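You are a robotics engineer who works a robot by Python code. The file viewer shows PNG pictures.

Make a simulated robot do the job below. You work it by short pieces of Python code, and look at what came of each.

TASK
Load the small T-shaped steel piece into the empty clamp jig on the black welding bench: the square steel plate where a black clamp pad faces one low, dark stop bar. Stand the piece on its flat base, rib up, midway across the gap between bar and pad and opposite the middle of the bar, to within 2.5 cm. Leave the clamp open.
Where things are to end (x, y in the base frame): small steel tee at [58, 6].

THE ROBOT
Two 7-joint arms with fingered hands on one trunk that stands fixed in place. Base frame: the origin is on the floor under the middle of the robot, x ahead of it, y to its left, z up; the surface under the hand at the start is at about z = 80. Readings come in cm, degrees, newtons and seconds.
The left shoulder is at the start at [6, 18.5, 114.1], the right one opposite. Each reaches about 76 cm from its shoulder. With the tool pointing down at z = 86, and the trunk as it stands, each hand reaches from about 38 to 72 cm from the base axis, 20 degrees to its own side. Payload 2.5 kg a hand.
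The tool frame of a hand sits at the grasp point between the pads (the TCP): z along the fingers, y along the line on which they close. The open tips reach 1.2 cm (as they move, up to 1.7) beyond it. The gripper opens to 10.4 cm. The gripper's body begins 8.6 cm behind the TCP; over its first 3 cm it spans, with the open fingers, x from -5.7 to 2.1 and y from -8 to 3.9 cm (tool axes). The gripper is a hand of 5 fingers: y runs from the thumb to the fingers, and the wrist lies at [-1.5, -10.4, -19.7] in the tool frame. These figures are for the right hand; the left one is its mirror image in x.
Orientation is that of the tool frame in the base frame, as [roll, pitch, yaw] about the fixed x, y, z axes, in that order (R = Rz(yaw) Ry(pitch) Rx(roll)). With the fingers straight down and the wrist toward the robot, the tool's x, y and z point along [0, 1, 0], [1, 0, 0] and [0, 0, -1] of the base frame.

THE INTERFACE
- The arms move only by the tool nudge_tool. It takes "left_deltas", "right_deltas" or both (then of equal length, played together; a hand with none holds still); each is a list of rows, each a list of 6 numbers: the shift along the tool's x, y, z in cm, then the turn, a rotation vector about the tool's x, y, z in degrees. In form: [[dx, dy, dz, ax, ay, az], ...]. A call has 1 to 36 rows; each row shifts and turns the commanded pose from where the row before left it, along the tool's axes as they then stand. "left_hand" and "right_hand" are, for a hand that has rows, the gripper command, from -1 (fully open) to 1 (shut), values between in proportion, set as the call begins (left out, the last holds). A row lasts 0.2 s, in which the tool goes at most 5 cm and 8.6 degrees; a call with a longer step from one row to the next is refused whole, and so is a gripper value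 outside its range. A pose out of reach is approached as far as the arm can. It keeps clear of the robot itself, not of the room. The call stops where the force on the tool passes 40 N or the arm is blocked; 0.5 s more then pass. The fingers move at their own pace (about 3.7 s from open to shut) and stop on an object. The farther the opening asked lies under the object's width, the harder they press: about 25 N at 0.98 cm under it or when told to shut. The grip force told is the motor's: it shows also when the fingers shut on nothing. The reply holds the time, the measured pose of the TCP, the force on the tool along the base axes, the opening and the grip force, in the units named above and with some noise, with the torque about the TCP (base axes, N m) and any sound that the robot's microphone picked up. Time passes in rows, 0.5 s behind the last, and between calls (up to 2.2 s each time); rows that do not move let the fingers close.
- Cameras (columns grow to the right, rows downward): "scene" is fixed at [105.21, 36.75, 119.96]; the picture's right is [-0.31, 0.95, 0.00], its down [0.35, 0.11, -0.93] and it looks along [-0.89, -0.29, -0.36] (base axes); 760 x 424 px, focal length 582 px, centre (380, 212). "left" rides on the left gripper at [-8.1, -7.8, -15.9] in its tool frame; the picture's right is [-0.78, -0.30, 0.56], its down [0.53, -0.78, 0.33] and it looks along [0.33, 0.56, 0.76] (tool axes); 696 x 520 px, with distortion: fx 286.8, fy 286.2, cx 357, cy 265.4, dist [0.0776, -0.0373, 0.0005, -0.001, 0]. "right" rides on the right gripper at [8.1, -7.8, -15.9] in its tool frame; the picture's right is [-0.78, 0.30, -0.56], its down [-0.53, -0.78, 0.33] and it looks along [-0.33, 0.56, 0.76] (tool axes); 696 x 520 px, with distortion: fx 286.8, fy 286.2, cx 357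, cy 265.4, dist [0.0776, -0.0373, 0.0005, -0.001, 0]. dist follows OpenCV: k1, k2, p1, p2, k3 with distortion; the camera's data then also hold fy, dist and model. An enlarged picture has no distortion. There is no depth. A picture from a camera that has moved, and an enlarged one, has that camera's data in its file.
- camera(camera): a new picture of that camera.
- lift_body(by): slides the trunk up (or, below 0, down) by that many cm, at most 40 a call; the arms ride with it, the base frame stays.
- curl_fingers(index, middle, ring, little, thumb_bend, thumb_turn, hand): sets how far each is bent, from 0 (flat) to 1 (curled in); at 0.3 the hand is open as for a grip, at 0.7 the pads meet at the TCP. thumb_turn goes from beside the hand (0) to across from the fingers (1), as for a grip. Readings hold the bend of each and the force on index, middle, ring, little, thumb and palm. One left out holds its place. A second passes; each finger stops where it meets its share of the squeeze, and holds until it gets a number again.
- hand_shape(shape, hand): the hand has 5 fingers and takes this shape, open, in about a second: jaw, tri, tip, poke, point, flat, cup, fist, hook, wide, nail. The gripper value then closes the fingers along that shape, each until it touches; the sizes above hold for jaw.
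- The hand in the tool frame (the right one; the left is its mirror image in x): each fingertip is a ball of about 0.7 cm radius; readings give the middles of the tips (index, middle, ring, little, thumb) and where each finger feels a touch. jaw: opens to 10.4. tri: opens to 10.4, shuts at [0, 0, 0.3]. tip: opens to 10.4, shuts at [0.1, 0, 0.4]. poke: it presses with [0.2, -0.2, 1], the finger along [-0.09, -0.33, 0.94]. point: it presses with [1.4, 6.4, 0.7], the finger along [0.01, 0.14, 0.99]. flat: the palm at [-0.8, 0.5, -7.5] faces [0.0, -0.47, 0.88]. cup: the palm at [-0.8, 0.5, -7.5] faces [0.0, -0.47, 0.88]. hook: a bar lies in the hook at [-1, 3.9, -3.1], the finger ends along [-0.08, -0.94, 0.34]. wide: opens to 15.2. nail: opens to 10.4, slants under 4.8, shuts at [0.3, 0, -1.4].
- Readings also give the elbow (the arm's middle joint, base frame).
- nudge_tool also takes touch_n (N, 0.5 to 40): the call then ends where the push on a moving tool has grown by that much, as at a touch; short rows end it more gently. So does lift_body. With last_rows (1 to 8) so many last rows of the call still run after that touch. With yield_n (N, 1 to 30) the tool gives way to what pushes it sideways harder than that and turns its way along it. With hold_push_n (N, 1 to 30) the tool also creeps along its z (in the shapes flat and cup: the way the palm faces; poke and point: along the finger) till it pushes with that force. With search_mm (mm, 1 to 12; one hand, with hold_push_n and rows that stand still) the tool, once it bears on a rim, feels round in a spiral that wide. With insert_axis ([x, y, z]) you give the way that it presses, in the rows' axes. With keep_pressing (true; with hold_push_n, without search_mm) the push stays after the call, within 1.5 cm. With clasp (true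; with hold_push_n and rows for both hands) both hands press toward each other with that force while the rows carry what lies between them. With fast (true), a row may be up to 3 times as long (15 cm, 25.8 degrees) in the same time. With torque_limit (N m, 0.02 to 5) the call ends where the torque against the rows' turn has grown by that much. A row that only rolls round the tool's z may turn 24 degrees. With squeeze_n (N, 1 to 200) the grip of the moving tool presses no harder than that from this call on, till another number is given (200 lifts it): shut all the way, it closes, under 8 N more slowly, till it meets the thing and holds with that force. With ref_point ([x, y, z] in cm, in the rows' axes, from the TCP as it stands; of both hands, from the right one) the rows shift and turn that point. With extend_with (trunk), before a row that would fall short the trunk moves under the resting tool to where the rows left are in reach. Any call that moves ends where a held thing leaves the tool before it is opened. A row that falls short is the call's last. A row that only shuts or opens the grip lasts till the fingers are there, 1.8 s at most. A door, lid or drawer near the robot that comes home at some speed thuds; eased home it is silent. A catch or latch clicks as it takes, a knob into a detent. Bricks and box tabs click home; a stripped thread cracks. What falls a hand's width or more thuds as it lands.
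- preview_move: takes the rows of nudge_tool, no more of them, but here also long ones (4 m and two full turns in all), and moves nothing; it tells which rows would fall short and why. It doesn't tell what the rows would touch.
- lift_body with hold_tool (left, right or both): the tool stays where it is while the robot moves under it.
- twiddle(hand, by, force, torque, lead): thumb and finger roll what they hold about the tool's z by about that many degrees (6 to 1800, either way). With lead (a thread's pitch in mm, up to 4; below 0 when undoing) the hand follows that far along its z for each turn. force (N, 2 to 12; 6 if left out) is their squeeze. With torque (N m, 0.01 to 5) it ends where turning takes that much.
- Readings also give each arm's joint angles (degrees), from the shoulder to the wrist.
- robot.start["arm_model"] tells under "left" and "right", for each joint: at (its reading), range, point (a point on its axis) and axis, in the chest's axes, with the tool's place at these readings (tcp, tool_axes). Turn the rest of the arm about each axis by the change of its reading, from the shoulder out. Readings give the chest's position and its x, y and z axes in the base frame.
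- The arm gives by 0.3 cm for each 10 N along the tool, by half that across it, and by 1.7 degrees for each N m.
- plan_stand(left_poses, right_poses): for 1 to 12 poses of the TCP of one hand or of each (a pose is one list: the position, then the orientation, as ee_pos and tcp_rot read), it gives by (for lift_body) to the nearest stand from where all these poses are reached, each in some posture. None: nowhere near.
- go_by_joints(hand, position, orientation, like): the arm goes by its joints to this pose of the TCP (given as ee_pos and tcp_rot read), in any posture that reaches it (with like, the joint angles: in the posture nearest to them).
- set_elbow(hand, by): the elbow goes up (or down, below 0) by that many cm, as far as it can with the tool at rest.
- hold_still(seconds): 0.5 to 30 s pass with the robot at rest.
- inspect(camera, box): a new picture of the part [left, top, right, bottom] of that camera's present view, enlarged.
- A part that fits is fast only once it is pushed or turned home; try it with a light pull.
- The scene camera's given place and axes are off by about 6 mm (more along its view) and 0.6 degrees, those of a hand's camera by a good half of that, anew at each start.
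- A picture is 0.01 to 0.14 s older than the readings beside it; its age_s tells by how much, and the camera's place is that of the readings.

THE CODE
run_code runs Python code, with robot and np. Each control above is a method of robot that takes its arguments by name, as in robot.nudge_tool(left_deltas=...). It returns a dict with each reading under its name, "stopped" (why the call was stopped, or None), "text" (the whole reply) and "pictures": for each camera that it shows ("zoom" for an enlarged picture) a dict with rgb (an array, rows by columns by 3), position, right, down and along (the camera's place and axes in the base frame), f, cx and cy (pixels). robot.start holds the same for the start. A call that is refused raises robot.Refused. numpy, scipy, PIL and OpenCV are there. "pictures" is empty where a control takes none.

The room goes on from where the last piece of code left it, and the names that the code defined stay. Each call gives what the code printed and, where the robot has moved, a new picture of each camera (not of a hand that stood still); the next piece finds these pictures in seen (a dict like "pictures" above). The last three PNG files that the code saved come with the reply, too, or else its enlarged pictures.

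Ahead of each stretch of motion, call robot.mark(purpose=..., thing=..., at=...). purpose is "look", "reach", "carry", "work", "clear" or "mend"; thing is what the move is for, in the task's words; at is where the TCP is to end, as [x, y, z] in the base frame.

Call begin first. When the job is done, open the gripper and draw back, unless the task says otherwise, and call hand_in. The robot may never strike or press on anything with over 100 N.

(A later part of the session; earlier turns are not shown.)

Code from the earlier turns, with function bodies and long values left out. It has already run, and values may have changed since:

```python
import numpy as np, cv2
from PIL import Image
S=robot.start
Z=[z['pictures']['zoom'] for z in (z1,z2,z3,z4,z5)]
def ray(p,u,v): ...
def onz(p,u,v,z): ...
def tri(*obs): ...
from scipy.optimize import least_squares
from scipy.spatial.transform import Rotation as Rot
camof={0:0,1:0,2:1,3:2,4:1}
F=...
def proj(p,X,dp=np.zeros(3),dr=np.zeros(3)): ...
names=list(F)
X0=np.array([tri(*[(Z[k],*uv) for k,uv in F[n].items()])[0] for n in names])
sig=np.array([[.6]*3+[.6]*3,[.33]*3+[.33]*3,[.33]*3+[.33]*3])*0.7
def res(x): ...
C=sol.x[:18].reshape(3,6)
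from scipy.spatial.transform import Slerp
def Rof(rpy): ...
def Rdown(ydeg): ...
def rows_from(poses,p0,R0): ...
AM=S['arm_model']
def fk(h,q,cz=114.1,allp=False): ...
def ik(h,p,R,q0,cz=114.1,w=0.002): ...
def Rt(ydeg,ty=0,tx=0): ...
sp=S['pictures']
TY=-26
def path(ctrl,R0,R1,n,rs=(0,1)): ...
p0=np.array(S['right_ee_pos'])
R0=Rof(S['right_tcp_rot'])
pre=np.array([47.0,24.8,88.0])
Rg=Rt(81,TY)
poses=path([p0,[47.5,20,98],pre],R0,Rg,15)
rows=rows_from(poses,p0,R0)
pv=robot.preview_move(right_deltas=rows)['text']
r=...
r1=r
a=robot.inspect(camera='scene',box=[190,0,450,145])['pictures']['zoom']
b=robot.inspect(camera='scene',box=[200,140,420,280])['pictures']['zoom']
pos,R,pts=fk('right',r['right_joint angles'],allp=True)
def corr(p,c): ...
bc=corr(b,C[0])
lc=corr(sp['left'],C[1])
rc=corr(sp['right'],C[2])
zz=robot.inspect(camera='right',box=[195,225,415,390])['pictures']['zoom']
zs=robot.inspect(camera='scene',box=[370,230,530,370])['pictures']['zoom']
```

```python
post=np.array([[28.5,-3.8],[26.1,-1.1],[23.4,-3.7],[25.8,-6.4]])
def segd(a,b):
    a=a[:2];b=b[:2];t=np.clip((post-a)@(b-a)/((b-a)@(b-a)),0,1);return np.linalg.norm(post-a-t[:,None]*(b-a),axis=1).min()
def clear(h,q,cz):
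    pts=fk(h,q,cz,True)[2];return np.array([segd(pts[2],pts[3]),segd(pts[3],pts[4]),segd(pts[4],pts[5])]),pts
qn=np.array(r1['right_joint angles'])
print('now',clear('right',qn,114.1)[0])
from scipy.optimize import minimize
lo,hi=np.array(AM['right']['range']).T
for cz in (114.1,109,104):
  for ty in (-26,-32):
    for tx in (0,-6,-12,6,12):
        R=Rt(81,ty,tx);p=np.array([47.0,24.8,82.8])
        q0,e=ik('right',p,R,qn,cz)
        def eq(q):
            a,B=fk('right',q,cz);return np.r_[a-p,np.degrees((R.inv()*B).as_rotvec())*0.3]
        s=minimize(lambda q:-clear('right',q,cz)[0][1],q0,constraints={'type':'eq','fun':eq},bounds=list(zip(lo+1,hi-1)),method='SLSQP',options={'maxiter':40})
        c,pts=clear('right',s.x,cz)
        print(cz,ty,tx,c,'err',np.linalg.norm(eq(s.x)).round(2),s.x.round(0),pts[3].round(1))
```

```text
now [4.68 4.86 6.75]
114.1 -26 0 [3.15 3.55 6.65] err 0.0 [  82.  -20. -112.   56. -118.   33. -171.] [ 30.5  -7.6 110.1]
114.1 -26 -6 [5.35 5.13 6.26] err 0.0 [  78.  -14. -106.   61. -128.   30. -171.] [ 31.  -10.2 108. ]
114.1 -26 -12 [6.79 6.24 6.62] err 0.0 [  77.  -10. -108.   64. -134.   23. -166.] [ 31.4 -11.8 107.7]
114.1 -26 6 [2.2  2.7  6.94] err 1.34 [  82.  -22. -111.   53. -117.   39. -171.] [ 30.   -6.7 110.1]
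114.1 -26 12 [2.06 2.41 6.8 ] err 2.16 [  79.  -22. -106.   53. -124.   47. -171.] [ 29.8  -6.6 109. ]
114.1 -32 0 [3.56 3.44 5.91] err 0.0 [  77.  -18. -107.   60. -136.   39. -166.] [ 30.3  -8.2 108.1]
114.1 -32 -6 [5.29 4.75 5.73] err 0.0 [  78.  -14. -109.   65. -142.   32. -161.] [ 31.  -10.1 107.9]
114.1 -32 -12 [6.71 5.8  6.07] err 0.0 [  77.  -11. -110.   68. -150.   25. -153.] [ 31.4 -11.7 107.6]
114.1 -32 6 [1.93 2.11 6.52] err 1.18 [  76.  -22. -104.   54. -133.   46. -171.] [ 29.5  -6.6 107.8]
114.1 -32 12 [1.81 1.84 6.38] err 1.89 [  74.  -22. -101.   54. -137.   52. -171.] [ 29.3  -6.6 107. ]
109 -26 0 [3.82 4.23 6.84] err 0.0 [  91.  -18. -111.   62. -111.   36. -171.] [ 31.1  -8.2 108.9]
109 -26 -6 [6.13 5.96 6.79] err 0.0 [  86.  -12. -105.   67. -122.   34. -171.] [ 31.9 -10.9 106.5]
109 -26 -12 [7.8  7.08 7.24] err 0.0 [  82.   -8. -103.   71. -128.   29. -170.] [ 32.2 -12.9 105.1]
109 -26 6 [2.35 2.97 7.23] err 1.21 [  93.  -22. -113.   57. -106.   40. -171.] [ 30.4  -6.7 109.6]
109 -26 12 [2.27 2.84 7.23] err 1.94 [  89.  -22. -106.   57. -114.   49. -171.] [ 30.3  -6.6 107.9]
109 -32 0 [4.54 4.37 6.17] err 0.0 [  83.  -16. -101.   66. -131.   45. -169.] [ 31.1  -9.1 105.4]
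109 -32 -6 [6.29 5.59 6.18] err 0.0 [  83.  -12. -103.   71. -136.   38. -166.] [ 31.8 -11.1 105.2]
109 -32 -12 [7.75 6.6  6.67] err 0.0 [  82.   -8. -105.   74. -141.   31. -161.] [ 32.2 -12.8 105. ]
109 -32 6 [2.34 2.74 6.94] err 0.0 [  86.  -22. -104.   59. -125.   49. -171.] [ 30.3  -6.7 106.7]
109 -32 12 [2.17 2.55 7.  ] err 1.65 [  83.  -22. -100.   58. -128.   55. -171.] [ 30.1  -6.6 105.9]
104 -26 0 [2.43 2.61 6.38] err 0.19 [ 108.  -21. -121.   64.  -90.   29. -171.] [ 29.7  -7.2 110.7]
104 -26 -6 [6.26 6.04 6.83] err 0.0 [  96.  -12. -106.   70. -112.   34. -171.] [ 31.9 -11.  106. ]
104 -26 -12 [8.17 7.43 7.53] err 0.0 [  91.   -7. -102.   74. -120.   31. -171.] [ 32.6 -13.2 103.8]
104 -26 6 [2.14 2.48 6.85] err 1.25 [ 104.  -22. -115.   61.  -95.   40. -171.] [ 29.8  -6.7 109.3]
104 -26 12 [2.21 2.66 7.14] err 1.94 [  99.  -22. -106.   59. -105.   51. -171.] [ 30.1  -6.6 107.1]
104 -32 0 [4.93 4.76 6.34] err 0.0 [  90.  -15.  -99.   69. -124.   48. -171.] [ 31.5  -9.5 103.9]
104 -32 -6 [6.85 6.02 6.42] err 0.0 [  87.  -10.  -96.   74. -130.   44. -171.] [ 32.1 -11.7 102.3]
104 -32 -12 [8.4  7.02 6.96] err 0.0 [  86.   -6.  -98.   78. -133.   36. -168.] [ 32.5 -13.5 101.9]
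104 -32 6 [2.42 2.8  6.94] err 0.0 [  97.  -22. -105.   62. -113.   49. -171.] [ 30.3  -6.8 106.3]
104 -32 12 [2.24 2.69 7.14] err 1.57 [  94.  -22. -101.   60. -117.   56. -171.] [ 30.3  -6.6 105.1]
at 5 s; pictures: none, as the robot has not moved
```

```python
Z.append(zz);camof[5]=2
for n,uv in {'bNL':(157,132),'bNR':(66,286),'ribN':(204,200),'ribF':(409,360),'bFR':(295,422),'bFL':(349,289),'h1':(317,423),'h2':(207,61)}.items(): F[n][5]=uv
def camcorr(p,c):
    B=np.array([p['right'],p['down'],p['along']]).T
    return corr(p,np.r_[B@c[:3],B@c[3:]])
def res(x):
    C=x[:18].reshape(3,6);E=x[18:24];X=x[24:].reshape(-1,3);r=[(C/sig).ravel(),E/np.array([.06]*3+[.12]*3)]
    ZZ=[camcorr(Z[k],C[camof[k]]+(E if k==5 else 0)) for k in range(len(Z))]
    for i,n in enumerate(names):
        for k,uv in F[n].items(): r.append((proj(ZZ[k],X[i])-uv)/1.2)
    return np.concatenate(r)
sol=least_squares(res,np.r_[np.zeros(24),X0.ravel()])
C2=sol.x[:18].reshape(3,6);P=dict(zip(names,sol.x[24:].reshape(-1,3)))
print(C2,sol.x[18:24],np.sqrt(np.mean(sol.fun[24:]**2)))
for n in names: print(n,P[n])
# fingertips as a check on the calibration
pn=np.array(r1['right_ee_pos']);Rn=Rof(r1['right_tcp_rot'])
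tips=pn+Rn.apply(np.array(r1['right_fingertips']))
for nm,im,c in (('a',zz,C2[2]+sol.x[18:24]),('b',zs,C2[0])):
    pc=camcorr(im,c);g=im['rgb'].copy()
    for t in tips:
        u=proj(pc,t);rad=0.7*pc['f']/((t-pc['position'])@pc['along'])
        cv2.circle(g,tuple(int(v) for v in u),int(rad),(255,0,0),1)
    Image.fromarray(g).save(nm+'.png')
Rg=Rt(81,-26,-13)
q=qn.copy()
for p,R in path([pn,[47.0,24.7,88]],Rn,Rg,5):
    q,e=ik('right',p,R,q);c,pts=clear('right',q,114.1);print(q.round(0),round(e,2),c,pts[3])
print(Rg.as_matrix())
```

```text
[[-0.16  0.21  0.7  -0.2  -0.57 -0.29]
 [-0.15  0.22 -0.72  0.14  0.06  0.22]
 [ 0.29 -0.01  0.98 -0.    0.19 -0.19]] [ 0.01 -0.01  0.04 -0.03 -0.01  0.05] 0.4689422385084554
ribF [51.02 23.87 83.61]
ribN [43.64 25.03 83.58]
bFR [50.71 21.92 80.61]
bFL [51.32 25.82 80.62]
bNL [43.93 26.97 80.61]
bNR [43.33 23.07 80.6 ]
h1 [51.8  22.16 80.38]
h2 [44.64 29.33 80.35]
boltFL [56.55 12.22 81.78]
boltFR [67.68  0.83 81.79]
boltNL [47.28  1.92 81.82]
pFL [56.45 13.63 81.63]
pFR [69.6   0.53 81.66]
pNL [45.32  2.39 81.72]
pNR [ 58.39 -10.65  81.72]
barFL [57.58 11.53 82.07]
barNL [56.89 10.83 82.02]
barFR [63.96  5.2  82.12]
barNR [63.27  4.5  82.06]
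padL [56.61  2.75 84.14]
padR [59.52 -0.15 84.16]
padLb [56.63  2.7  81.84]
pinS [62.06  2.02 82.16]
pinB [52.01  7.23 82.46]
h3 [58.95 15.04 80.42]
h4 [66.11  7.91 80.45]
[  85.  -14. -102.   64. -120.   40. -172.] 0.0 [5.32 5.35 6.74] [ 31.56  -9.94 111.57]
[  84.  -12. -102.   67. -123.   37. -171.] 0.0 [6.18 5.97 6.79] [ 31.83 -10.92 111.16]
[  83.  -10. -102.   69. -125.   34. -171.] 0.0 [7.07 6.57 6.97] [ 32.05 -11.98 110.59]
[  82.   -8. -102.   71. -127.   30. -171.] 0.0 [7.8  7.04 7.21] [ 32.17 -12.85 110.03]
[  81.   -7. -102.   71. -129.   28. -171.] 0.0 [8.2  7.3  7.36] [ 32.21 -13.34 109.68]
[[-0.89  0.06  0.46]
 [ 0.14  0.98  0.16]
 [-0.44  0.2  -0.88]]
at 5 s; pictures: a.png, b.png
```

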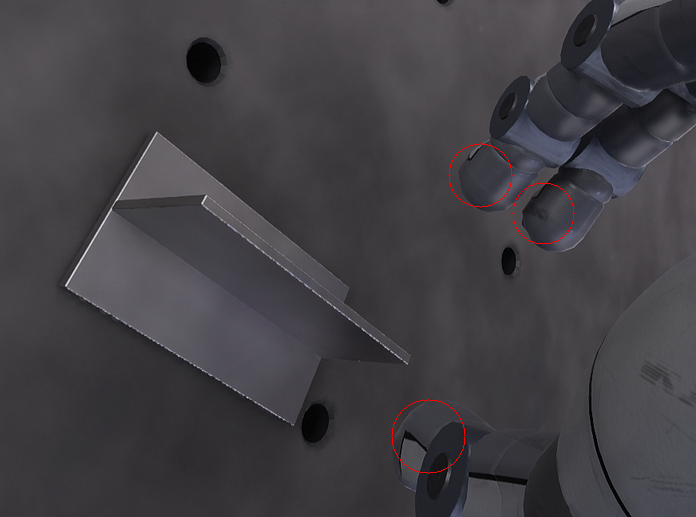

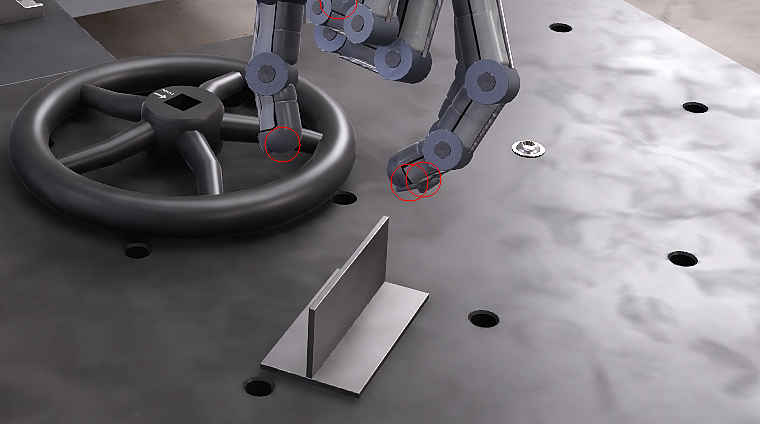

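```python
tgt=np.array([47.1,24.45,87.8])
rows=rows_from(path([pn,tgt],Rn,Rg,4),pn,Rn)
pv=robot.preview_move(right_deltas=rows)['text'];print(pv)
def show(r): print('\n'.join(l for l in r['text'].split('\n') if not l.startswith('left_')))
if pv.startswith('every row'):
    robot.mark(purpose='mend',thing='small steel tee',at=[float(v) for v in tgt])
    r=robot.nudge_tool(right_deltas=rows);show(r);r2=r
    print(clear('right',r['right_joint angles'],r['chest position'][2])[0])
    zz2=robot.inspect(camera='right',box=[195,225,415,390])['pictures']['zoom']
    zs2=robot.inspect(camera='scene',box=[370,230,530,370])['pictures']['zoom']
```

```text
every row is in reach
right fingertips at the last pose, as now bent (base frame): [[46.5, 27.4, 87.7], [48.0, 27.2, 88.4], [46.5, 22.8, 93.7], [47.3, 22.3, 94.7], [46.9, 22.0, 87.0]]
t: 5.7
right_ee_pos: [46.86, 24.58, 87.88]
right_tcp_rot: [167.4, 26.0, 171.3]
right_force: [0.2, 0.2, 0.4]
right_ft_torque: [0.03, -0.02, 0.02]
right_grip_width: 4.03
right_grasp_force: 0.0
right_shape: tri
right_bend: [0.55, 0.55, 0.95, 0.96, 0.54, 1.0]
right_finger forces: [0.0, 0.0, 0.0, 0.0, 0.0, 0.1]
right_fingertips: [[0.86, 2.65, 0.32], [-0.93, 2.77, 0.37], [-2.49, -0.74, -5.51], [-3.76, -0.9, -6.27], [-0.04, -2.78, 0.24]]
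right_joint angles: [80.2, -6.5, -100.2, 71.7, -128.9, 29.4, -172.5]
right_elbow: [32.03, -13.57, 109.15]
right joints allow a turn about the tool's z of: [20.0, 0.0]
the right forearm leant on something, up to 16 N
trunk travel left (down, up): [-53.6, 40.4]
chest position: [0.11, -0.02, 114.08]
chest axes: [[1.0, 0.0, 0.0], [0.0, 1.0, -0.0001], [0.0, 0.0001, 1.0]]
stops so far: 1
[8.31 7.28 7.31]
at 6 s; pictures: scene, right, 028_zoom.png, 029_zoom.png
```

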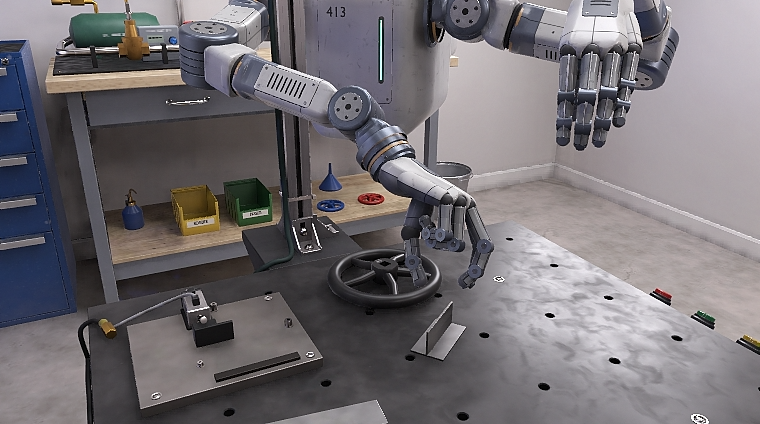

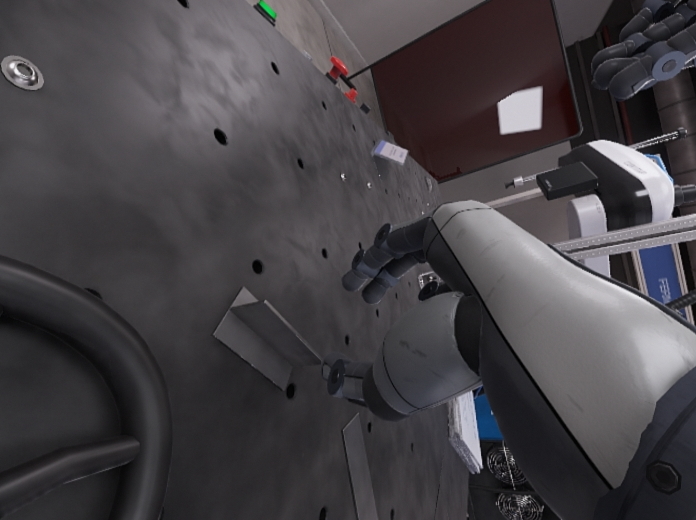

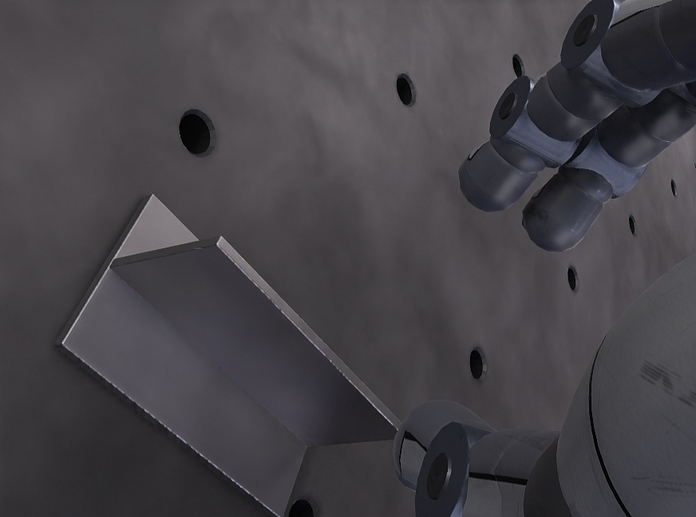

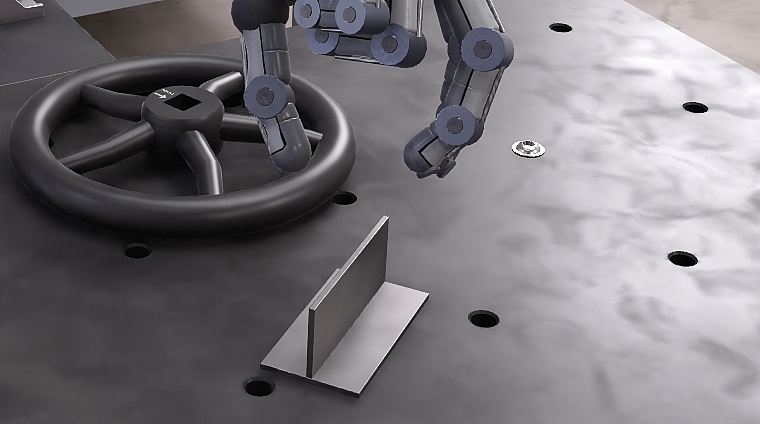

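```python
robot.mark(purpose='reach',thing='small steel tee',at=[46.9,24.55,82.35])
r=robot.lift_body(by=-5.5,touch_n=5);show(r);r3=r
zz3=robot.inspect(camera='right',box=[215,205,435,410])['pictures']['zoom']
zs3=robot.inspect(camera='scene',box=[370,250,530,370])['pictures']['zoom']
```

```text
t: 9.8
right_ee_pos: [46.8, 24.62, 82.37]
right_tcp_rot: [167.5, 26.0, 171.2]
right_force: [0.5, 0.2, -0.1]
right_ft_torque: [0.04, 0.01, -0.01]
right_grip_width: 4.03
right_grasp_force: 0.2
right_shape: tri
right_bend: [0.55, 0.55, 0.95, 0.96, 0.54, 1.0]
right_finger forces: [0.0, 0.0, 0.0, 0.1, 0.0, 0.0]
right_fingertips: [[0.86, 2.65, 0.32], [-0.93, 2.77, 0.37], [-2.49, -0.74, -5.51], [-3.76, -0.9, -6.27], [-0.04, -2.78, 0.24]]
right_joint angles: [80.1, -6.6, -100.1, 71.6, -128.7, 29.5, -172.7]
right_elbow: [32.18, -13.4, 104.0]
trunk travel left (down, up): [-48.1, 45.9]
chest position: [-0.1, 0.09, 108.68]
chest axes: [[1.0, 0.0, 0.0], [0.0, 1.0, 0.0], [0.0, 0.0, 1.0]]
stops so far: 1
at 10 s; pictures: scene, right, left, 032_zoom.png, 033_zoom.png
```

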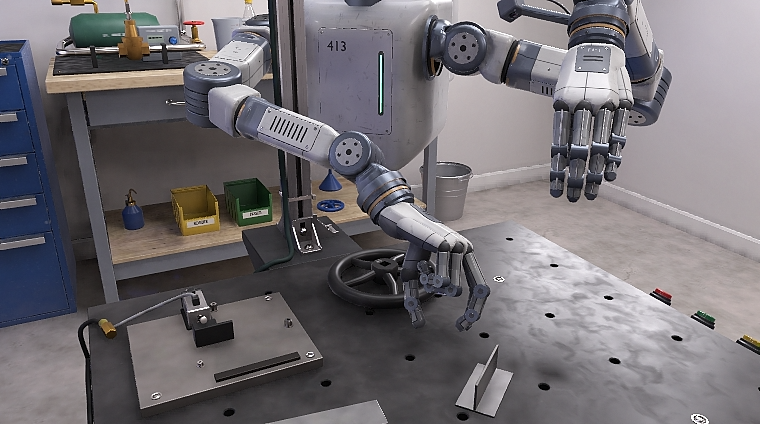

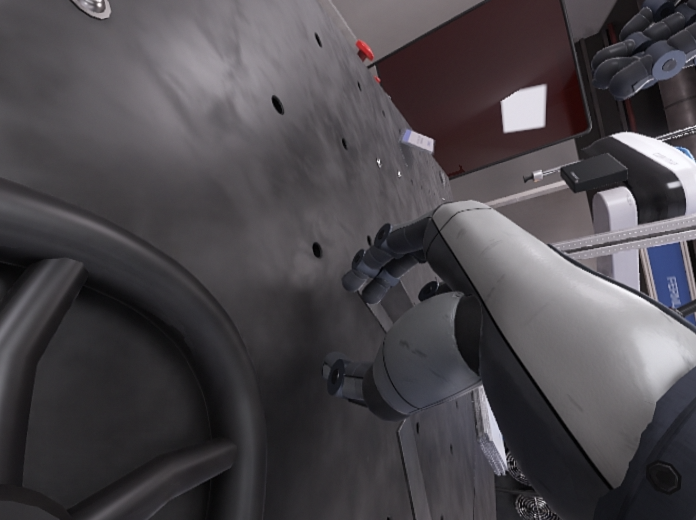

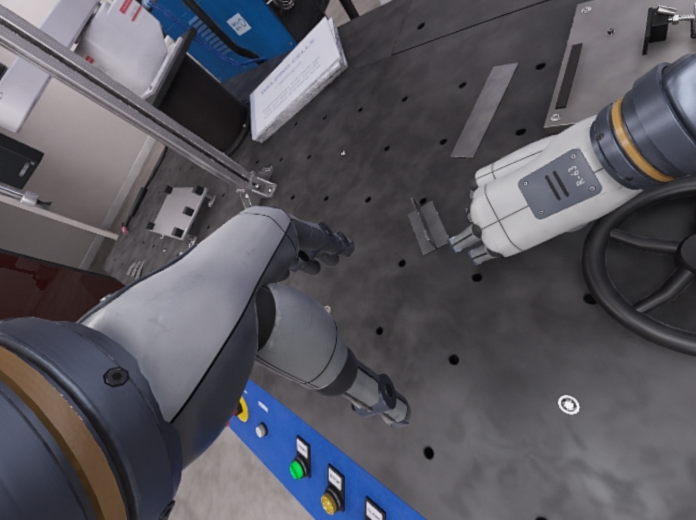

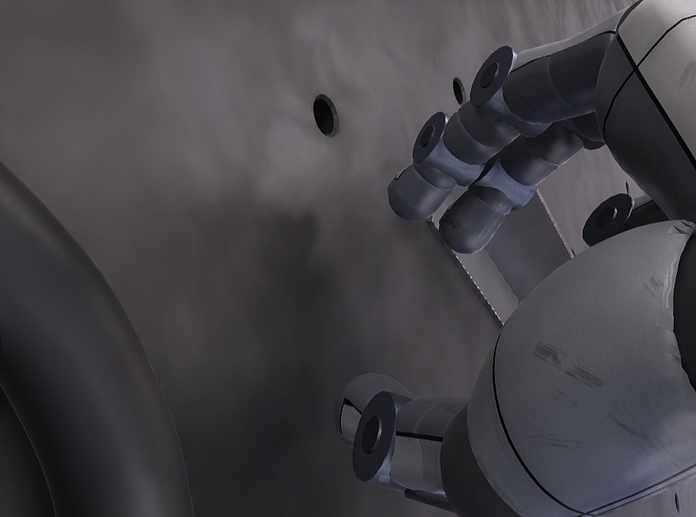

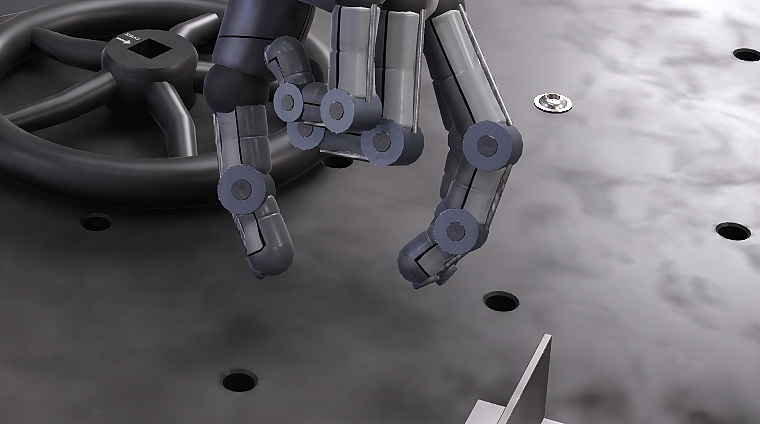

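```python
s4=robot.inspect(camera='scene',box=[435,335,535,424])['pictures']['zoom']
l4=robot.inspect(camera='left',box=[380,180,480,270])['pictures']['zoom']
j4=robot.inspect(camera='scene',box=[90,270,340,420])['pictures']['zoom']
```

```text
at 10 s; pictures: 035_zoom.png, 036_zoom.png, 037_zoom.png
```

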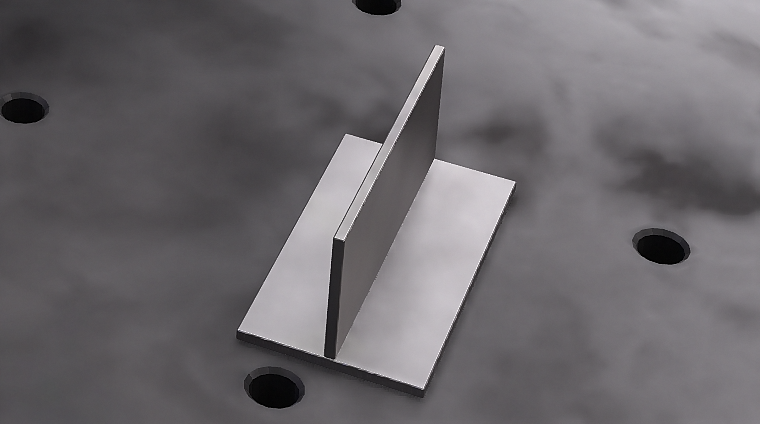

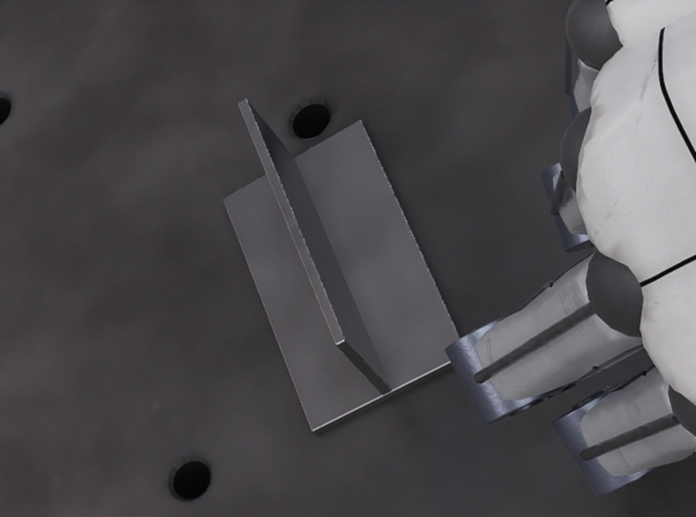

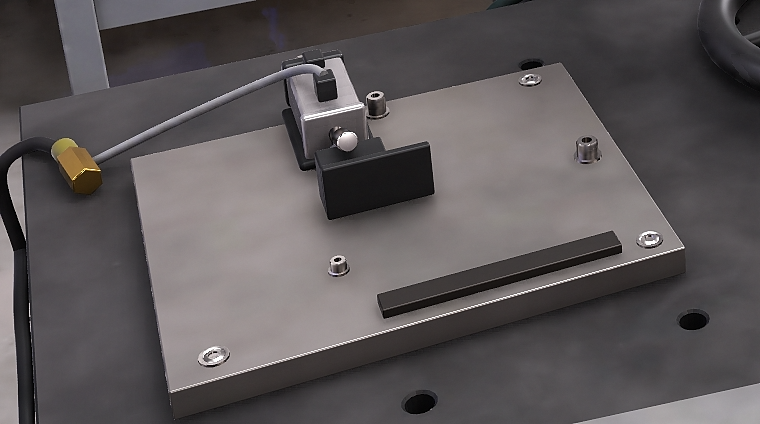

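```python
Z+= [s4,l4,zz2,zs3,zs2,zs];camof.update({6:0,7:1,8:2,9:0,10:0,11:0})
F.update({'n_ribF':{6:(339,239),7:(242,101)},'n_ribN':{6:(440,46),7:(341,343)},'n_bFR':{6:(237,331),7:(361,121)},'n_bFL':{6:(424,390),7:(223,199)},'n_bNL':{6:(515,182),7:(313,431)},'h5':{6:(274,387),7:(311,120)},'h6':{6:(661,246),7:(191,479)}})
for n,uv in {'bNL':(153,195),'bNR':(62,344),'ribN':(218,240),'h2':(197,133),'h6':(478,363)}.items(): F[n][8]=uv
names=list(F)
X0=np.array([tri(*[(Z[k],*uv) for k,uv in F[n].items()])[0] for n in names])
def tipsof(r,h='right'): return np.array(r[h+'_ee_pos'])+Rof(r[h+'_tcp_rot']).apply(np.array(r[h+'_fingertips']))
known=[(9,tipsof(r3)[4],(272,255)),(9,tipsof(r3)[1],(418,264)),(10,tipsof(r2)[4],(292,154)),(10,tipsof(r2)[1],(423,158)),(11,tipsof(r1)[4],(281,134)),(11,tipsof(r1)[1],(405,172))]
extra={5:0,7:1,8:2}
def res(x):
    C=x[:18].reshape(3,6);E=x[18:36].reshape(3,6);X=x[36:].reshape(-1,3);r=[(C/sig).ravel(),(E/np.array([.08]*3+[.12]*3)).ravel()]
    ZZ=[camcorr(Z[k],C[camof[k]]+(E[extra[k]] if k in extra else 0)) for k in range(len(Z))]
    for i,n in enumerate(names):
        for k,uv in F[n].items(): r.append((proj(ZZ[k],X[i])-uv)/1.2)
    for k,Xk,uv in known: r.append((proj(ZZ[k],Xk)-uv)/5)
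    return np.concatenate(r)
sol=least_squares(res,np.r_[np.zeros(36),X0.ravel()])
C3=sol.x[:18].reshape(3,6);P=dict(zip(names,sol.x[36:].reshape(-1,3)))
print(C3,sol.x[18:36],np.sqrt(np.mean(sol.fun[36:]**2)))
for n in names: print(n,P[n])
tc=(P['n_ribF']+P['n_ribN'])/2;d=P['n_ribF']-P['n_ribN'];tyaw=np.degrees(np.arctan2(d[1],d[0]));print(tc,tyaw)
for ty in (0,-10,-15,-20):
    h='left';q=np.array(r3[h+'_joint angles']);p0=np.array(r3[h+'_ee_pos']);R0=Rof(r3[h+'_tcp_rot']);print(ty)
    for p1,R1 in [([*tc[:2],88],Rt(90+tyaw,ty)),([*tc[:2],82.4],Rt(90+tyaw,ty)),([57.9,6.0,89],Rt(45.2,ty)),([57.9,6.0,83.8],Rt(45.2,ty)),([57.9,6.0,95],Rt(45.2,ty))]:
        sl=Slerp([0,1],Rot.concatenate([R0,R1]))
        for s in np.linspace(0,1,8)[1:]: q,e=ik(h,p0+(np.array(p1)-p0)*s,sl(s),q,108.6)
        p0,R0=np.array(p1),R1;c,pts=clear(h,q,108.6)
        print('  ',q.round(0),round(e,2),'elbow',pts[3].round(0),'wrist',pts[5].round(0),c)
```

```text
[[-4.06  8.48 -0.65  7.17  2.83  3.38]
 [-1.22 -0.23 -1.99 -0.09  0.41 -0.58]
 [-0.51  2.42  0.41  4.92  2.9   0.16]] [ 0.46 -0.51 -0.45 -1.18 -0.15  0.83 -0.84 -2.18  0.63  3.67 -1.36 -1.12
  0.05  0.48  0.37  4.49  0.52 -2.67] 6.4693409039362555
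ribF [51.98 23.59 83.59]
ribN [43.98 24.81 83.79]
bFR [51.38 21.57 80.89]
bFL [52.23 25.53 80.6 ]
bNL [44.2  26.87 80.92]
bNR [43.57 22.75 81.18]
h1 [52.56 21.8  80.6 ]
h2 [44.9  29.36 80.55]
boltFL [57.2  11.78 82.56]
boltFR [68.49  0.66 83.25]
boltNL [47.5   1.94 84.19]
pFL [57.14 13.17 82.31]
pFR [70.48  0.38 83.12]
pNL [45.76  2.36 84.54]
pNR [58.47 -9.86 84.74]
barFL [58.28 11.1  82.86]
barNL [57.52 10.41 82.91]
barFR [64.82  4.87 83.25]
barNR [64.05  4.19 83.29]
padL [56.93  2.56 85.69]
padR [59.87 -0.26 85.82]
padLb [56.97  2.53 83.55]
pinS [62.64  1.81 83.65]
pinB [52.33  6.91 83.93]
h3 [59.85 14.57 80.97]
h4 [67.24  7.52 81.45]
n_ribF [65.16 29.91 85.48]
n_ribN [56.92 31.08 85.18]
n_bFR [64.41 27.88 82.93]
n_bFL [65.24 31.58 82.68]
n_bNL [57.14 32.81 82.38]
h5 [65.73 28.79 82.72]
h6 [58.85 35.53 81.84]
[61.04 30.5  85.33] -8.084131719983503
0
   [ 77.  12. -41.  31.   6. -99.  84.] 0.0 elbow [ 32.  23. 104.] wrist [ 58.  20. 108.] [22.89 24.85 28.3 ]
   [ 73.  11. -41.  26.   5. -92.  87.] 0.0 elbow [ 32.  22. 102.] wrist [ 58.  20. 102.] [22.43 24.06 27.69]
   [  69.   -1.  -49.   62.    9. -109.   78.] 0.0 elbow [ 32.  17. 100.] wrist [ 49.  -0. 109.] [18.07 17.43 17.55]
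   [  63.   -1.  -51.   61.    7. -103.   80.] 0.0 elbow [31. 17. 98.] wrist [ 49.  -0. 104.] [18.13 17.08 17.15]
   [  76.   -2.  -46.   61.   11. -114.   74.] 0.0 elbow [ 32.  16. 104.] wrist [ 49.  -0. 115.] [17.66 17.48 17.76]
-10
   [  67.   20.  -37.   55.    5. -102.   91.] 0.0 elbow [ 30.  27. 100.] wrist [ 55.  21. 107.] [25.22 28.01 29.5 ]
   [ 61.  19. -37.  53.   4. -96.  94.] 0.0 elbow [30. 26. 98.] wrist [ 55.  21. 102.] [25.18 27.56 29.  ]
   [  63.    5.  -46.   76.    9. -107.   83.] 0.0 elbow [31. 19. 97.] wrist [ 47.   2. 108.] [20.3  18.64 17.96]
   [  57.    5.  -49.   75.    7. -100.   86.] 0.0 elbow [29. 20. 95.] wrist [ 47.   2. 103.] [20.56 18.32 17.68]
   [  70.    3.  -44.   75.   11. -112.   80.] 0.0 elbow [ 32.  19. 101.] wrist [ 47.   2. 114.] [19.76 18.83 18.17]
-15
   [  62.   22.  -35.   63.    4. -102.   94.] 0.0 elbow [29. 28. 98.] wrist [ 53.  21. 107.] [25.94 28.96 29.77]
   [ 57.  22. -35.  61.   3. -95.  98.] 0.0 elbow [28. 27. 96.] wrist [ 53.  21. 101.] [25.98 28.54 29.29]
   [  60.    7.  -45.   82.    9. -105.   86.] 0.0 elbow [30. 20. 96.] wrist [ 46.   3. 108.] [21.26 19.14 17.92]
   [ 54.   8. -47.  80.   6. -98.  88.] 0.0 elbow [29. 21. 94.] wrist [ 46.   3. 102.] [21.62 18.87 17.69]
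   [  67.    5.  -43.   81.   11. -111.   83.] 0.0 elbow [31. 20. 99.] wrist [ 46.   3. 114.] [20.65 19.31 18.11]
-20
   [  58.   24.  -33.   70.    3. -100.   97.] 0.0 elbow [28. 29. 97.] wrist [ 51.  21. 106.] [26.53 29.6  29.96]
   [ 53.  24. -34.  67.   2. -93. 101.] 0.0 elbow [27. 28. 95.] wrist [ 52.  21. 100.] [26.63 29.18 29.49]
   [  57.    9.  -44.   87.    8. -102.   88.] 0.0 elbow [29. 21. 95.] wrist [ 45.   4. 107.] [22.16 19.64 17.79]
   [ 51.  10. -46.  85.   6. -95.  91.] 0.0 elbow [28. 22. 93.] wrist [ 45.   4. 102.] [22.6  19.43 17.61]
   [  64.    8.  -41.   86.   11. -109.   85.] 0.0 elbow [31. 21. 98.] wrist [ 45.   4. 113.] [21.47 19.78 17.94]
at 10 s; pictures: none, as the robot has not moved
```

```python
F['h5'][8]=F['h6'].pop(8);F['h6'][8]=(406,90)
X0=np.array([tri(*[(Z[k],*uv) for k,uv in F[n].items()])[0] for n in names])
sol=least_squares(res,np.r_[np.zeros(36),X0.ravel()])
C3=sol.x[:18].reshape(3,6);P=dict(zip(names,sol.x[36:].reshape(-1,3)))
print(C3,sol.x[18:36],np.sqrt(np.mean(sol.fun[36:]**2)))
for n in names: print(n,P[n])
tc=(P['n_ribF']+P['n_ribN'])/2;d=P['n_ribF']-P['n_ribN'];tyaw=np.degrees(np.arctan2(d[1],d[0]));print(tc,tyaw)
print(r3['left_ee_pos'],r3['left_tcp_rot'],r3['left_joint angles'])
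for ty in (0,-10,-15,-20):
    h='left';q=np.array(r3[h+'_joint angles']);p0=np.array(r3[h+'_ee_pos']);R0=Rof(r3[h+'_tcp_rot']);print(ty)
    for p1,R1 in [([*tc[:2],88],Rt(90+tyaw,ty)),([*tc[:2],82.4],Rt(90+tyaw,ty)),([57.9,6.0,89],Rt(45.2,ty)),([57.9,6.0,83.8],Rt(45.2,ty)),([57.9,6.0,95],Rt(45.2,ty))]:
        sl=Slerp([0,1],Rot.concatenate([R0,R1]))
        for s in np.linspace(0,1,8)[1:]: q,e=ik(h,p0+(np.array(p1)-p0)*s,sl(s),q,108.6)
        p0,R0=np.array(p1),R1;c,pts=clear(h,q,108.6)
        print('  ',q.round(0),round(e,2),'elbow',pts[3].round(0),'wrist',pts[5].round(0),c)
for ty,tx in ((-26,-13),(-40,-13),(-50,-20)):
    q,e=ik('right',np.r_[tc[:2],82.4],Rt(90+tyaw,ty,tx),np.array(r3['right_joint angles']),108.6);print('right',ty,tx,e,clear('right',q,108.6)[0])
```

```text
[[-0.09  0.25  0.42 -0.4  -0.62 -0.46]
 [-0.14  0.28 -0.56  0.09 -0.01  0.23]
 [ 0.21 -0.08  1.21 -0.03  0.11 -0.19]] [-0.02  0.    0.04 -0.01 -0.04  0.03 -0.01  0.   -0.   -0.01 -0.02 -0.02
  0.01 -0.03  0.09 -0.05  0.01  0.06] 0.4370953542586847
ribF [51.13 24.   83.32]
ribN [43.73 25.16 83.3 ]
bFR [50.83 22.04 80.3 ]
bFL [51.43 25.95 80.32]
bNL [44.03 27.11 80.31]
bNR [43.43 23.18 80.27]
h1 [51.92 22.28 80.06]
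h2 [44.72 29.47 80.05]
boltFL [56.7  12.3  81.44]
boltFR [67.9   0.87 81.43]
boltNL [47.41  1.95 81.44]
pFL [56.61 13.71 81.31]
pFR [69.82  0.57 81.3 ]
pNL [45.44  2.42 81.33]
pNR [ 58.59 -10.68  81.31]
barFL [57.74 11.61 81.74]
barNL [57.05 10.9  81.69]
barFR [64.15  5.25 81.77]
barNR [63.46  4.55 81.71]
padL [56.79  2.78 83.79]
padR [59.71 -0.13 83.81]
padLb [56.8   2.74 81.48]
pinS [62.25  2.06 81.8 ]
pinB [52.16  7.29 82.11]
h3 [59.11 15.13 80.09]
h4 [66.31  7.99 80.1 ]
n_ribF [58.52 30.74 83.39]
n_ribN [51.06 31.7  83.35]
n_bFR [58.25 28.75 80.33]
n_bFL [58.79 32.72 80.35]
n_bNL [51.33 33.66 80.33]
h5 [59.42 29.78 80.12]
h6 [52.22 36.95 80.09]
[54.79 31.22 83.37] -7.34196723521211
[38.8, 36.17, 99.22] [180.0, -0.1, 90.0] [8.6, 76.7, 25.1, 116.6, 77.8, -91.7, 20.3]
0
   [  69.   31.  -53.   69.   25. -115.   96.] 0.0 elbow [ 29.  31. 101.] wrist [ 52.  21. 108.] [27.41 31.84 31.63]
   [  64.   31.  -54.   67.   24. -109.  100.] 0.0 elbow [28. 31. 99.] wrist [ 52.  21. 102.] [27.46 31.48 31.31]
   [  75.    3.  -62.   62.   25. -107.   86.] 0.0 elbow [ 32.  18. 103.] wrist [ 49.  -0. 109.] [19.66 19.02 18.59]
   [  70.    4.  -64.   61.   23. -101.   88.] 0.0 elbow [ 32.  18. 100.] wrist [ 49.  -0. 104.] [19.68 18.72 18.35]
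   [  82.    2.  -60.   61.   27. -111.   82.] 0.0 elbow [ 33.  18. 106.] wrist [ 49.  -0. 115.] [19.22 18.97 18.64]
-10
   [-62. 147.  40.  82.  82. -75. 131.] 0.0 elbow [ 27.  32. 118.] wrist [ 49.  21. 107.] [27.84 31.94 30.92]
   [-66. 147.  35.  84.  79. -66. 138.] 1.1 elbow [ 28.  32. 117.] wrist [ 47.  23. 102.] [27.75 32.31 31.19]
   [-66. 147.  58. 100.  65. -59. 123.] 6.92 elbow [ 28.  32. 117.] wrist [ 42.  12. 109.] [27.74 28.08 20.71]
   [-66. 147.  50. 102.  61. -50. 129.] 8.42 elbow [ 28.  32. 117.] wrist [ 42.  13. 105.] [27.75 28.63 21.42]
   [-66. 147.  69.  98.  69. -69. 116.] 5.94 elbow [ 28.  32. 118.] wrist [ 43.  10. 114.] [27.74 27.63 20.05]
-15
   [  53.   32.  -34.   87.    9. -113.   98.] 0.0 elbow [26. 32. 96.] wrist [ 47.  22. 107.] [28.07 31.42 30.14]
   [  46.   32.  -35.   85.    8. -106.  102.] 0.0 elbow [24. 32. 94.] wrist [ 47.  22. 101.] [28.28 31.08 29.85]
   [  61.    8.  -47.   82.   11. -104.   88.] 0.0 elbow [30. 21. 97.] wrist [ 46.   3. 108.] [21.66 19.56 18.04]
   [ 55.   9. -50.  80.   9. -98.  90.] 0.0 elbow [29. 21. 94.] wrist [ 46.   3. 102.] [22.01 19.3  17.84]
   [  68.    7.  -45.   81.   14. -110.   84.] 0.0 elbow [ 32.  20. 100.] wrist [ 46.   3. 114.] [21.05 19.7  18.21]
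-20
   [  49.   34.  -31.   92.    8. -110.  101.] 0.0 elbow [24. 33. 95.] wrist [ 45.  22. 106.] [28.38 31.53 29.63]
   [  42.   33.  -32.   90.    6. -103.  105.] 0.0 elbow [23. 32. 93.] wrist [ 45.  22. 100.] [28.62 31.21 29.39]
   [  58.   10.  -46.   87.   10. -102.   90.] 0.0 elbow [29. 22. 95.] wrist [ 45.   4. 107.] [22.46 19.96 17.85]
   [ 52.  11. -48.  85.   7. -95.  92.] 0.0 elbow [28. 22. 93.] wrist [ 45.   4. 102.] [22.89 19.75 17.69]
   [  65.    9.  -43.   86.   13. -108.   87.] 0.0 elbow [31. 21. 99.] wrist [ 45.   4. 113.] [21.77 20.08 17.99]
right -26 -13 3.850756483432009 [1.85 2.63 7.63]
right -40 -13 2.365569125538971 [1.57 2.16 7.21]
right -50 -20 0.9700249425206018 [1.19 1.6  6.65]
at 10 s; pictures: none, as the robot has not moved
```

```python
pr=np.array(r3['right_ee_pos']);Rr=Rof(r3['right_tcp_rot']);pl=np.array(r3['left_ee_pos']);Rl=Rof(r3['left_tcp_rot'])
LTY,LTX=-12,-2
RgL=Rt(90+tyaw,LTY,LTX)
u=np.array([np.cos(np.radians(tyaw)),np.sin(np.radians(tyaw)),0])
gp=np.r_[tc[:2],82.3]-0.15*u
preL=gp+[0,0,4.7]
rp=path([pr,[47,22,98],[59,2,101],[47,-26,100]],Rr,Rt(15),17,rs=(0.05,0.95))
lp=path([pl,[52,34,96],preL],Rl,RgL,15)
D=8
RP=rp+[rp[-1]]*(D+len(lp)-len(rp));LP=[(pl,Rl)]*D+lp
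def handpts(h,p,R):
    s=1 if h=='right' else -1
    return p+R.apply(np.array([[8.1*s,-7.8,-15.9],[-1.5*s,-10.4,-19.7],[-1.5*s,-3,-10],[0,0,0],[0,5,-3],[0,-5,-5]]))
def check(RP,LP,qr,ql,cz=108.6):
    for i,((a,A),(b,B)) in enumerate(zip(RP,LP)):
        qr,er=ik('right',a,A,qr,cz);ql,el=ik('left',b,B,ql,cz)
        cr,ptr=clear('right',qr,cz);cl,ptl=clear('left',ql,cz)
        hr=handpts('right',a,A);hl=handpts('left',b,B)
        dp=lambda H:np.linalg.norm(H[:,None,:2]-post[None],axis=2).min()
        dd=np.linalg.norm(np.r_[hr,ptr[3:]][:,None]-np.r_[hl,ptl[3:]][None],axis=2).min()
        print(i,a.round(0),'R',cr.min().round(1),dp(hr).round(1),round(er,1),'L',cl.min().round(1),dp(hl).round(1),round(el,1),ptl[3].round(0),ql[5].round(0),'between',dd.round(0))
    return qr,ql
qr,ql=check(RP,LP,np.array(r3['right_joint angles']),np.array(r3['left_joint angles']))
print('right elbow',fk('right',qr,108.6,True)[2][3])
rr=rows_from(RP,pr,Rr);lr=rows_from(LP,pl,Rl)
for w in (rr,lr): print(np.linalg.norm(np.array(w)[:,:3],axis=1).max(),np.linalg.norm(np.array(w)[:,3:],axis=1).max())
more=[(gp,RgL),(gp+[0,0,6],RgL),([58,6,88],Rt(45.2,LTY,LTX)),([58,6,83.6],Rt(45.2,LTY,LTX)),([55,12,97],Rt(45.2,LTY,LTX))]
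print(robot.preview_move(right_deltas=rr+[[0]*6]*5,left_deltas=rows_from(LP+more,pl,Rl))['text'])
print('floor feet: cabinet',onz(sp['scene'],78,312,0),'workbench',onz(sp['scene'],428,238,0),'bench corner',onz(sp['scene'],88,307,80))
```

```text
0 [47. 24. 84.] R 7.5 17.4 0.0 L 33.9 29.6 0.0 [  9.  45. 104.] -92.0 between 16.0
1 [47. 24. 85.] R 7.7 17.2 0.0 L 33.9 29.6 0.0 [  9.  45. 104.] -92.0 between 15.0
2 [47. 23. 87.] R 7.9 16.8 0.0 L 33.9 29.6 0.0 [  9.  45. 104.] -92.0 between 14.0
3 [48. 22. 89.] R 8.1 16.4 0.0 L 33.9 29.6 0.0 [  9.  45. 104.] -92.0 between 14.0
4 [48. 20. 92.] R 8.5 15.9 0.0 L 33.9 29.6 0.0 [  9.  45. 104.] -92.0 between 15.0
5 [49. 17. 94.] R 8.9 15.0 0.0 L 33.9 29.6 0.0 [  9.  45. 104.] -92.0 between 17.0
6 [50. 14. 95.] R 9.6 14.0 0.0 L 33.9 29.6 0.0 [  9.  45. 104.] -92.0 between 19.0
7 [51. 11. 97.] R 10.4 13.2 0.0 L 33.9 29.6 0.0 [  9.  45. 104.] -92.0 between 20.0
8 [52.  7. 98.] R 11.5 12.8 0.0 L 34.0 29.4 0.0 [  9.  45. 105.] -89.0 between 22.0
9 [52.  2. 99.] R 12.8 12.2 0.0 L 34.1 29.2 0.0 [  8.  45. 107.] -82.0 between 24.0
10 [ 52.  -3. 100.] R 14.3 11.2 0.0 L 33.5 29.1 0.0 [ 11.  45. 104.] -90.0 between 27.0
11 [ 52.  -7. 100.] R 16.2 11.0 0.0 L 32.9 29.2 0.0 [ 13.  44. 103.] -94.0 between 30.0
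12 [ 51. -12. 100.] R 18.6 11.9 0.0 L 32.4 29.7 0.0 [ 15.  43. 102.] -97.0 between 33.0
13 [ 50. -17. 100.] R 20.8 13.5 0.0 L 31.8 30.5 0.0 [ 17.  42. 101.] -100.0 between 36.0
14 [ 49. -21. 100.] R 22.9 15.4 0.0 L 31.2 31.5 0.0 [ 19.  41. 100.] -103.0 between 39.0
15 [ 48. -24. 100.] R 24.8 17.0 0.0 L 30.7 32.0 0.0 [20. 39. 99.] -105.0 between 43.0
16 [ 47. -26. 100.] R 26.2 18.0 0.0 L 30.1 31.4 0.0 [22. 38. 98.] -107.0 between 45.0
17 [ 47. -26. 100.] R 26.2 18.0 0.0 L 29.6 31.0 0.0 [23. 37. 98.] -109.0 between 46.0
18 [ 47. -26. 100.] R 26.2 18.0 0.0 L 29.1 30.8 0.0 [24. 35. 97.] -111.0 between 45.0
19 [ 47. -26. 100.] R 26.2 18.0 0.0 L 28.7 30.7 0.0 [25. 34. 97.] -112.0 between 44.0
20 [ 47. -26. 100.] R 26.2 18.0 0.0 L 28.4 30.8 0.0 [25. 33. 96.] -113.0 between 44.0
21 [ 47. -26. 100.] R 26.2 18.0 0.0 L 28.1 30.8 0.0 [26. 32. 96.] -113.0 between 44.0
22 [ 47. -26. 100.] R 26.2 18.0 0.0 L 27.9 30.9 0.0 [26. 32. 96.] -114.0 between 44.0
right elbow [ 16.5  -43.33 111.16]
4.888063728585923 6.413148089162248
1.88243528789298 7.377179239498761
every row is in reach
left fingertips at the last pose, as now bent (base frame): [[59.6, 15.8, 97.0], [58.5, 17.0, 96.6], [57.3, 18.3, 96.6], [55.7, 19.4, 98.2], [51.0, 7.8, 96.6]]
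right fingertips at the last pose, as now bent (base frame): [[49.4, -24.6, 99.4], [49.9, -26.3, 99.4], [47.0, -28.7, 105.4], [47.2, -29.9, 106.0], [44.4, -26.8, 99.5]]
floor feet: cabinet [ -47.29 -137.6     0.  ] workbench [-159.69  -23.69    0.  ] bench corner [ 52.98 -21.04  80.  ]
at 10 s; pictures: scene
```

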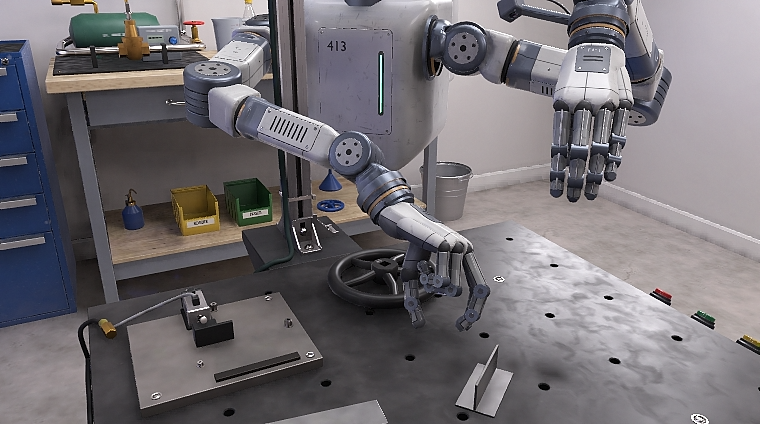

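```python
robot.mark(purpose='mend',thing='small steel tee',at=[float(v) for v in preL])
r=robot.hand_shape(shape='tri',hand='left')
r=robot.nudge_tool(right_deltas=rr,left_deltas=lr,left_hand=0.3);r4=r
print(r['text'])
s5=robot.inspect(camera='scene',box=[400,280,580,424])['pictures']['zoom']
l5=robot.inspect(camera='left',box=[300,190,540,400])['pictures']['zoom']
for nm,im,c in (('a',l5,C3[1]),('b',s5,C3[0])):
    pc=camcorr(im,c);g=im['rgb'].copy()
    for n in names:
        if n.startswith('n_'): cv2.circle(g,tuple(int(v) for v in proj(pc,P[n])),3,(0,255,0),1)
    for t in tipsof(r,'left')[[0,1,4]]:
        cv2.circle(g,tuple(int(v) for v in proj(pc,t)),int(0.7*pc['f']/((t-pc['position'])@pc['along'])),(255,0,0),1)
    Image.fromarray(g).save(nm+'.png')
```

```text
t: 15.8
left_ee_pos: [54.48, 31.27, 86.97]
left_tcp_rot: [178.1, 11.9, 172.9]
left_force: [-0.8, 0.4, 0.0]
left_ft_torque: [0.01, -0.02, 0.0]
left_grip_width: 3.83
left_grasp_force: 0.0
left_shape: tri
left_bend: [0.56, 0.56, 0.95, 0.96, 0.55, 1.0]
left_finger forces: [0.0, 0.0, 0.1, 0.1, 0.1, 0.0]
left_fingertips: [[-0.9, 2.51, 0.44], [0.85, 2.5, 0.29], [2.53, -0.65, -5.5], [3.57, -0.78, -6.22], [0.03, -2.55, 0.28]]
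left_joint angles: [-63.4, 147.2, 39.0, 84.2, 78.5, -74.3, 136.9]
left_elbow: [27.69, 32.26, 117.58]
right_ee_pos: [46.96, -26.14, 99.87]
right_tcp_rot: [180.0, -0.1, 105.2]
right_force: [0.0, -0.1, 0.0]
right_ft_torque: [0.02, 0.0, 0.01]
right_grip_width: 4.03
right_grasp_force: 0.1
right_shape: tri
right_bend: [0.55, 0.55, 0.95, 0.96, 0.54, 1.0]
right_finger forces: [0.0, 0.0, 0.1, 0.1, 0.1, 0.1]
right_fingertips: [[0.86, 2.65, 0.32], [-0.93, 2.77, 0.37], [-2.49, -0.74, -5.51], [-3.76, -0.9, -6.27], [-0.04, -2.78, 0.24]]
right_joint angles: [99.2, 70.9, -78.1, 105.8, -94.4, 74.1, -158.8]
right_elbow: [16.56, -43.22, 110.77]
left joints allow a turn about the tool's z of: [160.0, 0.0]
right joints allow a turn about the tool's z of: [150.0, -10.0]
trunk travel left (down, up): [-48.1, 45.9]
chest position: [-0.09, 0.0, 108.74]
chest axes: [[1.0, 0.0, 0.0001], [0.0, 1.0, 0.0], [-0.0001, 0.0, 1.0]]
stops so far: 1
at 16 s; pictures: scene, right, left, a.png, b.png
```

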